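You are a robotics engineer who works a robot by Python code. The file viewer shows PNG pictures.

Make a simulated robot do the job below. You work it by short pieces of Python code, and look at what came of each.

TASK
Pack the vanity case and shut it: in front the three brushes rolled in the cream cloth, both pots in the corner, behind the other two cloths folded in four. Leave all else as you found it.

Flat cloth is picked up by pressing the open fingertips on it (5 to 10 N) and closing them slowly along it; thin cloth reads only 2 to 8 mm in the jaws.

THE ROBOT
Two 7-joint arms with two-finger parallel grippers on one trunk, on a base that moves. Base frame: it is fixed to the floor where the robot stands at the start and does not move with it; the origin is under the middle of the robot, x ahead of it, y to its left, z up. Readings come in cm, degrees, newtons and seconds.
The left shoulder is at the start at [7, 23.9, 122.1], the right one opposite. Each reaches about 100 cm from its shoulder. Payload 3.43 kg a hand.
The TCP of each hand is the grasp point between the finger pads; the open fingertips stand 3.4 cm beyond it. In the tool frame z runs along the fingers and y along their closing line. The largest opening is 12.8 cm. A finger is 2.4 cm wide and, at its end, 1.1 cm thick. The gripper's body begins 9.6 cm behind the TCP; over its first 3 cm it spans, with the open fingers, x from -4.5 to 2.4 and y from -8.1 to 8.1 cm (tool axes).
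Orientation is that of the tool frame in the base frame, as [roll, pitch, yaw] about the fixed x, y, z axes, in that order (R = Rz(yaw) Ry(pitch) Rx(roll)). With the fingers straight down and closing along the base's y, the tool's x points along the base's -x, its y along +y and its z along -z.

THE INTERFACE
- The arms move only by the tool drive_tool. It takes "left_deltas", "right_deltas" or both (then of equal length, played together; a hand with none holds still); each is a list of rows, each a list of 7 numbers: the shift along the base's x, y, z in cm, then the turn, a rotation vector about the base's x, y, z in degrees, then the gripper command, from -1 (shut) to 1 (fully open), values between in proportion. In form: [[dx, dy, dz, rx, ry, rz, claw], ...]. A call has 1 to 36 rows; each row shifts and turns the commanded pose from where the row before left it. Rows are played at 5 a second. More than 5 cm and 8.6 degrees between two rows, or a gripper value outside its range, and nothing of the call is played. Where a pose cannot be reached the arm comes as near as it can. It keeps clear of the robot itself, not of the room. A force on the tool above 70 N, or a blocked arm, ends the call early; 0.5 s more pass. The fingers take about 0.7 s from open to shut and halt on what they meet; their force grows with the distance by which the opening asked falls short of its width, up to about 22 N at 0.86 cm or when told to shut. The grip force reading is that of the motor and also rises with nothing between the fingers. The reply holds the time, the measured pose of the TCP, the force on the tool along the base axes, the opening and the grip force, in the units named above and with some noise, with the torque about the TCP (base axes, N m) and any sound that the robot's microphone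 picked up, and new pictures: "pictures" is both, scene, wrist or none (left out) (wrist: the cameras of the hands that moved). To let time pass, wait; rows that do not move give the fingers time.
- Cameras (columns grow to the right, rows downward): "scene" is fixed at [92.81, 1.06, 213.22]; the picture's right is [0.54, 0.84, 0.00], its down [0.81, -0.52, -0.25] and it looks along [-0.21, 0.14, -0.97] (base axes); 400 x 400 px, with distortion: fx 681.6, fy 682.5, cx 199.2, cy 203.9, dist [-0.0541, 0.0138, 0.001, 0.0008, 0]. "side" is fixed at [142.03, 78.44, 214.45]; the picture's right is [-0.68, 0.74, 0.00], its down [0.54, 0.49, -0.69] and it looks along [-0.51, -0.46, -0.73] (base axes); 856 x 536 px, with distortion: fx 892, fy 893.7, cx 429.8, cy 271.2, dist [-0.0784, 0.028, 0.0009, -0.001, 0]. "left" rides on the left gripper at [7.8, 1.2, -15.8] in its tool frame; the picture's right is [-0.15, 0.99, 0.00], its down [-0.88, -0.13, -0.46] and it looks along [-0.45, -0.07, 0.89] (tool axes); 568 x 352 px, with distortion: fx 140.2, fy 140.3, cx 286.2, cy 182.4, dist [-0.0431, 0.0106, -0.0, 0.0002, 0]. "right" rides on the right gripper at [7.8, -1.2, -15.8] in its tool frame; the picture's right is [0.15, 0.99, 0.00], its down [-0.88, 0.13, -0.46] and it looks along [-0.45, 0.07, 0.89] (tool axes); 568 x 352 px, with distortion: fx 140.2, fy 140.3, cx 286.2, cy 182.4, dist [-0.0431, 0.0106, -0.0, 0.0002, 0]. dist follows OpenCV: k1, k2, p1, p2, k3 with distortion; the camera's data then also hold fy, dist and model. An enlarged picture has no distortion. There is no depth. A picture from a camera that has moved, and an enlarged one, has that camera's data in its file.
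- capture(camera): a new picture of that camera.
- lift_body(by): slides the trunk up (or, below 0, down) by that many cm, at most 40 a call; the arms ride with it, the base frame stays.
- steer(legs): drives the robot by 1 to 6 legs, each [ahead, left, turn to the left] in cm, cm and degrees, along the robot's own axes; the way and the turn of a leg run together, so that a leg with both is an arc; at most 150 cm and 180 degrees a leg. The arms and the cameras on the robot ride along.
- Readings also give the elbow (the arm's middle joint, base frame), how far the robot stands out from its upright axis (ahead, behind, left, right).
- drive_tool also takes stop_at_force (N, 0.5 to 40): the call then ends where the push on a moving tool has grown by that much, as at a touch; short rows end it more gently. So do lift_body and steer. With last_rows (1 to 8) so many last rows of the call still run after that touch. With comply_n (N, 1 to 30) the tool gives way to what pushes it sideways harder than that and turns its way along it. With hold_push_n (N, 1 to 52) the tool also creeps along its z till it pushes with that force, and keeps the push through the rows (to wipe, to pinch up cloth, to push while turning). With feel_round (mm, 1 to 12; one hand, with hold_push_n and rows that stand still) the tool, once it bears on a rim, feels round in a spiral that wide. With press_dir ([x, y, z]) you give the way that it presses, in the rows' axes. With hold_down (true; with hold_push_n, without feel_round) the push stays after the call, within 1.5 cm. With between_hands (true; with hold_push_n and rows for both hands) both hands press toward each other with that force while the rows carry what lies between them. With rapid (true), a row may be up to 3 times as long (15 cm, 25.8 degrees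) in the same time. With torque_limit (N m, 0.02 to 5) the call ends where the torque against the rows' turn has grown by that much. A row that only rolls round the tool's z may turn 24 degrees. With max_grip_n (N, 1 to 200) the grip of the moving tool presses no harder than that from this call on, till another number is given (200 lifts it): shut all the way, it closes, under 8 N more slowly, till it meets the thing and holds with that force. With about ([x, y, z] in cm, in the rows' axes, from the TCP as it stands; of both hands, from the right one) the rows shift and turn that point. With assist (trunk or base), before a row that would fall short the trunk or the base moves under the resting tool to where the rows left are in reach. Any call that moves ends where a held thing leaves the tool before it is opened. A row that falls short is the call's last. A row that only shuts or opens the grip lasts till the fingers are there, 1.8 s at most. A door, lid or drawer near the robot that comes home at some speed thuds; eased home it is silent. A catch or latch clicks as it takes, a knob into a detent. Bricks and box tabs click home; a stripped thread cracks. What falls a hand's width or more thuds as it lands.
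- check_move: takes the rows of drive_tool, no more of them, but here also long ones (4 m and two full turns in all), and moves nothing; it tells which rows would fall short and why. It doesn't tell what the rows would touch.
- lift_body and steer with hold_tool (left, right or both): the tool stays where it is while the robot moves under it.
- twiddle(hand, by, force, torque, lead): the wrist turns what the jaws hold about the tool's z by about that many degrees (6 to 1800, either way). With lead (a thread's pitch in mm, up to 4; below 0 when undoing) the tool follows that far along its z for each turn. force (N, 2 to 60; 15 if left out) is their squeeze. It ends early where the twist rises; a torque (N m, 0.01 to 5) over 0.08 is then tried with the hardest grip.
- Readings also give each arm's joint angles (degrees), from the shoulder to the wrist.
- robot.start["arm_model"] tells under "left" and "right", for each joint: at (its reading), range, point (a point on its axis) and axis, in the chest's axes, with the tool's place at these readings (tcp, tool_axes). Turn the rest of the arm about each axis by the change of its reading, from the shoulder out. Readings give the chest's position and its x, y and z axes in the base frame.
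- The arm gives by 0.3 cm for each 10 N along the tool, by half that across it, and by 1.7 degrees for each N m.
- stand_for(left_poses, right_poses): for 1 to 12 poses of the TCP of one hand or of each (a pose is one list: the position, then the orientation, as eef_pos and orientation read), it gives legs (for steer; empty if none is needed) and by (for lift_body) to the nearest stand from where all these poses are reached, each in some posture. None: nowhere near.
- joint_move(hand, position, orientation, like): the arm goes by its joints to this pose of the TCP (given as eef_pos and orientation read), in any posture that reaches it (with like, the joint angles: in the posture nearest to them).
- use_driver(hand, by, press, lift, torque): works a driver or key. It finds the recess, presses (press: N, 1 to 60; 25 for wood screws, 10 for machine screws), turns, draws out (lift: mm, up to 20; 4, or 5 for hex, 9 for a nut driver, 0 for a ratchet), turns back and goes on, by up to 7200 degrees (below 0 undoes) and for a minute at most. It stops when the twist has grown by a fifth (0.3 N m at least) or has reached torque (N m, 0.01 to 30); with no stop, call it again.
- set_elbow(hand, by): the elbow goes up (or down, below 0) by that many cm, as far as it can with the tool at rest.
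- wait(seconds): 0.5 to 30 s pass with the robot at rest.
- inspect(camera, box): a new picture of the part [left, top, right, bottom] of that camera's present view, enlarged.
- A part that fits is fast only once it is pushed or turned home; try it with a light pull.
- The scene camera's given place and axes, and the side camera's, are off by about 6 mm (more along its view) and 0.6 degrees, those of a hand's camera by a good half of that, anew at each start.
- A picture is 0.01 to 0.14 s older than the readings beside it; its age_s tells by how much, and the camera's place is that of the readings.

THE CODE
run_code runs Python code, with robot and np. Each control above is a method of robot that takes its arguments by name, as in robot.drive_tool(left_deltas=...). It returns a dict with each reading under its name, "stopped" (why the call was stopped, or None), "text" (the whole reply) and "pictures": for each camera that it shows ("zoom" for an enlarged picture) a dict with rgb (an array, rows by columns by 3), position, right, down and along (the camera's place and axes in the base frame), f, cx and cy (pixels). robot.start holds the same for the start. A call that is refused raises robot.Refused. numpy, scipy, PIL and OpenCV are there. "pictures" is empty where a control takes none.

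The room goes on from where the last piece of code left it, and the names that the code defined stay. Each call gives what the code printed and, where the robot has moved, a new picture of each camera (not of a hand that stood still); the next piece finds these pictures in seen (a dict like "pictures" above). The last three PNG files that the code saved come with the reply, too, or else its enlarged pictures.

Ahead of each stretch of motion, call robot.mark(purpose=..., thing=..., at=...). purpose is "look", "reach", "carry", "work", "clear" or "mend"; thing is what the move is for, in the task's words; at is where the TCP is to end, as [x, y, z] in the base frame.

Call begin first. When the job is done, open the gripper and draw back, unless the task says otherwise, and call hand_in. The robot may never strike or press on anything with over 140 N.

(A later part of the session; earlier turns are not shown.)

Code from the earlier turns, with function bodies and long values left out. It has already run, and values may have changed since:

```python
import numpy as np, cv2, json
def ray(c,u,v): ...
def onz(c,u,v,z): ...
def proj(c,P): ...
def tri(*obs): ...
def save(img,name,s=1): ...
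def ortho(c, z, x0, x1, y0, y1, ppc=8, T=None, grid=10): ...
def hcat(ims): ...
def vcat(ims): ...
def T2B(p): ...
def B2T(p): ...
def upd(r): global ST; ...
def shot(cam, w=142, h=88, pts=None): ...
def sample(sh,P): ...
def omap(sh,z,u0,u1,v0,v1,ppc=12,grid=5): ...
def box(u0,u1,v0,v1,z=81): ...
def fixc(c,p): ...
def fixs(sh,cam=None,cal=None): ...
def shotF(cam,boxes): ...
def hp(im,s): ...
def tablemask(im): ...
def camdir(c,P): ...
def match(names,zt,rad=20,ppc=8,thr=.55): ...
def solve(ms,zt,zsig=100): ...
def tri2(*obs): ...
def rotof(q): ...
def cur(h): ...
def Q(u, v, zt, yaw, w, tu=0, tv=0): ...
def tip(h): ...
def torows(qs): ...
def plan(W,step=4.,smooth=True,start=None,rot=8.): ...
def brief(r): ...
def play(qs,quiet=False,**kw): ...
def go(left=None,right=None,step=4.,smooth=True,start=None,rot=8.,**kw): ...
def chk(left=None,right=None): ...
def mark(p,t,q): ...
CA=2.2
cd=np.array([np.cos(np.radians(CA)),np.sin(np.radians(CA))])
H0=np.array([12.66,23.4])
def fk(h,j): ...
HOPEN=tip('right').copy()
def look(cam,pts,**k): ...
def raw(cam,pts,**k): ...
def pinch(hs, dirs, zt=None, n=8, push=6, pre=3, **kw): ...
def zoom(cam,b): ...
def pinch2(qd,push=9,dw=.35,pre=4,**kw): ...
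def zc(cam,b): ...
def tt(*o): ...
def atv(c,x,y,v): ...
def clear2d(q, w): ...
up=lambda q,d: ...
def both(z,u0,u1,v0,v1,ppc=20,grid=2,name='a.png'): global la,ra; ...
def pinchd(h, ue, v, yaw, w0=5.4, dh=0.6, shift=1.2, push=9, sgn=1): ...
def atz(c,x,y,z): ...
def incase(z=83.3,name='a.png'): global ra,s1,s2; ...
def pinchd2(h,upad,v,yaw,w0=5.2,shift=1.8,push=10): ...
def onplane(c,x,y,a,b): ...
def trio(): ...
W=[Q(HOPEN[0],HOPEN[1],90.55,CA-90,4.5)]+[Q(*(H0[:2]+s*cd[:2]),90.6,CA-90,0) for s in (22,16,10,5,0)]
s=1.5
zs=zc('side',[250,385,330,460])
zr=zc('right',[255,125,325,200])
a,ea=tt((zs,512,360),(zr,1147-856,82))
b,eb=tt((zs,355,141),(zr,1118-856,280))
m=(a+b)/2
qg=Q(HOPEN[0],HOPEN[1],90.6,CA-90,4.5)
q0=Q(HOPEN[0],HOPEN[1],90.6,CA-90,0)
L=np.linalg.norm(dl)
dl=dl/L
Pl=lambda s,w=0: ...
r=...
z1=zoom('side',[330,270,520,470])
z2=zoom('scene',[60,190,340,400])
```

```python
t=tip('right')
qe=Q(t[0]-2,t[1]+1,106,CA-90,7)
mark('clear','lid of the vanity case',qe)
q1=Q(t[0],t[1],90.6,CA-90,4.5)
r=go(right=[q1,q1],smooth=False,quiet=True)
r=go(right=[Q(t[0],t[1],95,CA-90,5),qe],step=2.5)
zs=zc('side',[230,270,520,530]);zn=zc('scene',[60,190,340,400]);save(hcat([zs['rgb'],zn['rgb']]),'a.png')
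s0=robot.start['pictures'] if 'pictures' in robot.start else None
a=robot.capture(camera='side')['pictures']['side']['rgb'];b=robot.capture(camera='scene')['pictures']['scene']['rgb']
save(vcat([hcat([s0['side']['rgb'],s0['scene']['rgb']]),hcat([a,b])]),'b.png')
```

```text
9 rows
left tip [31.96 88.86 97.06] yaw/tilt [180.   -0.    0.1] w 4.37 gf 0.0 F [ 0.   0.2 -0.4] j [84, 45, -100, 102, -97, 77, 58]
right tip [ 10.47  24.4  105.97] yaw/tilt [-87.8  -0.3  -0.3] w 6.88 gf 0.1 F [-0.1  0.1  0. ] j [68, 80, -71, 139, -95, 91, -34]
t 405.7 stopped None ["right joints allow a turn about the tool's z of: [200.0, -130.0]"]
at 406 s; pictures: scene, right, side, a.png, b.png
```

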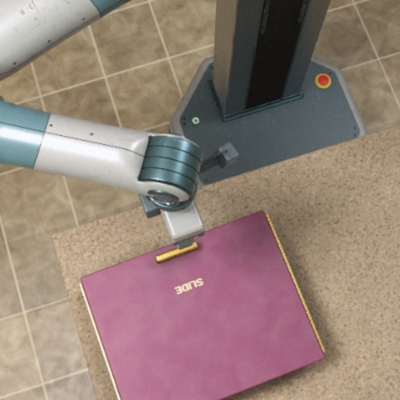

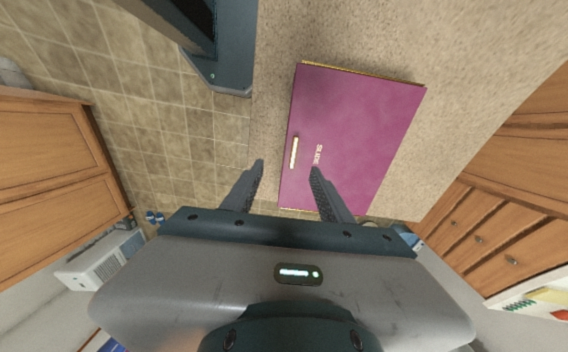

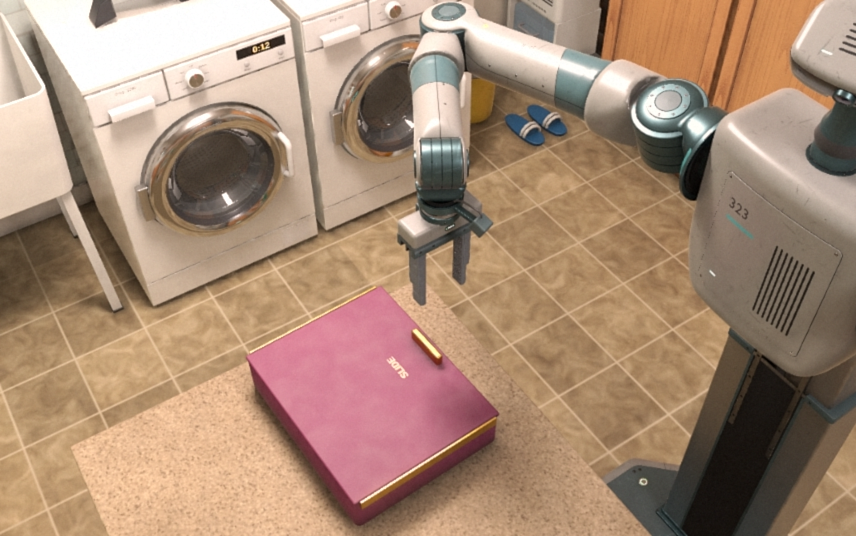

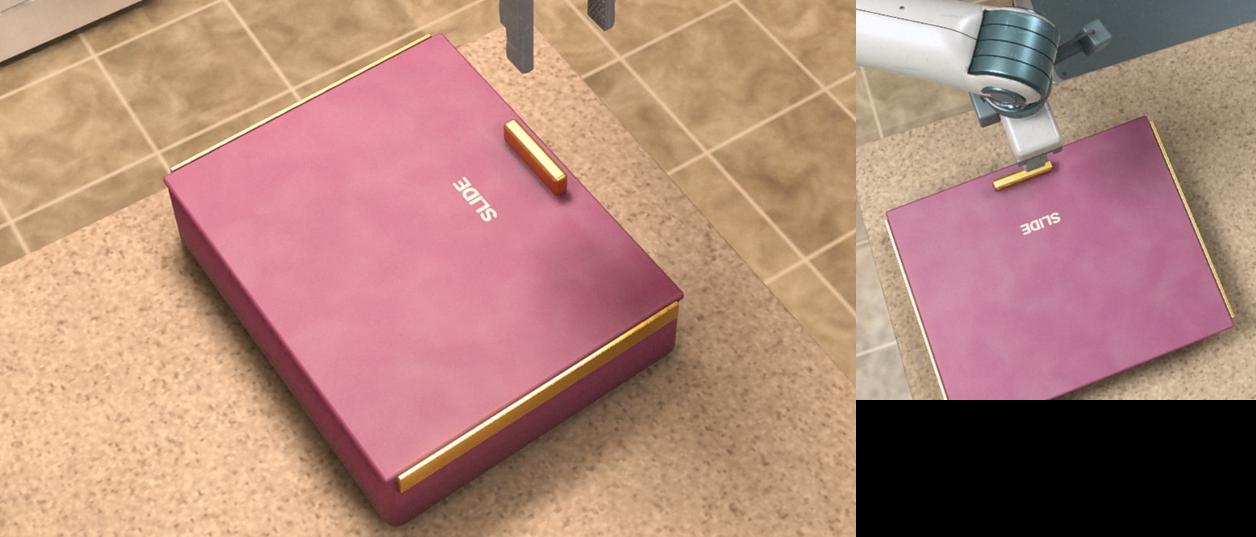

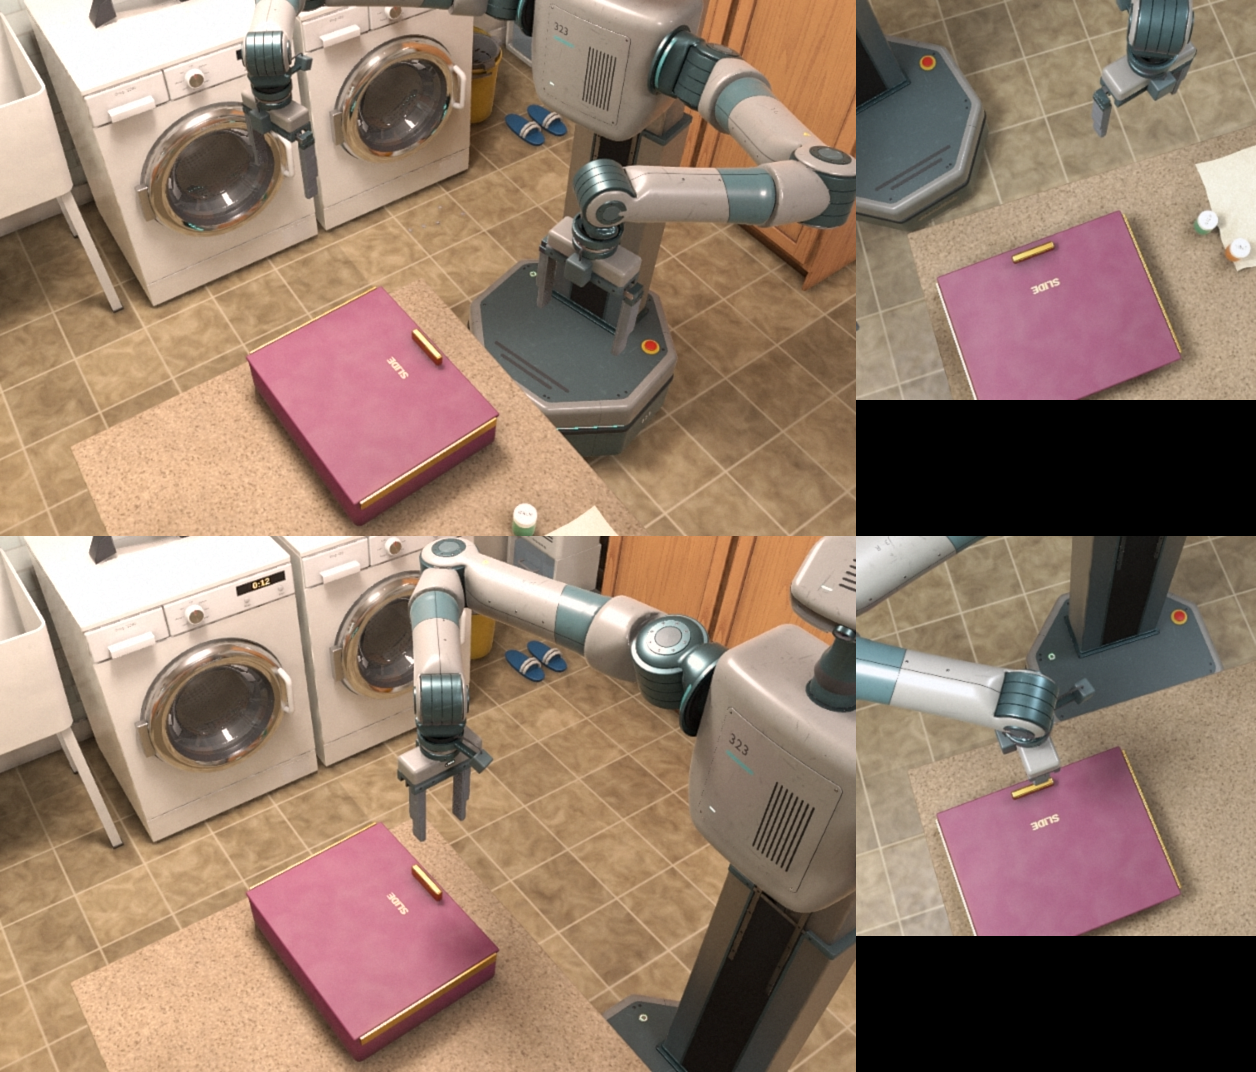

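Request:
hand_in()

```text
Handed in.
```

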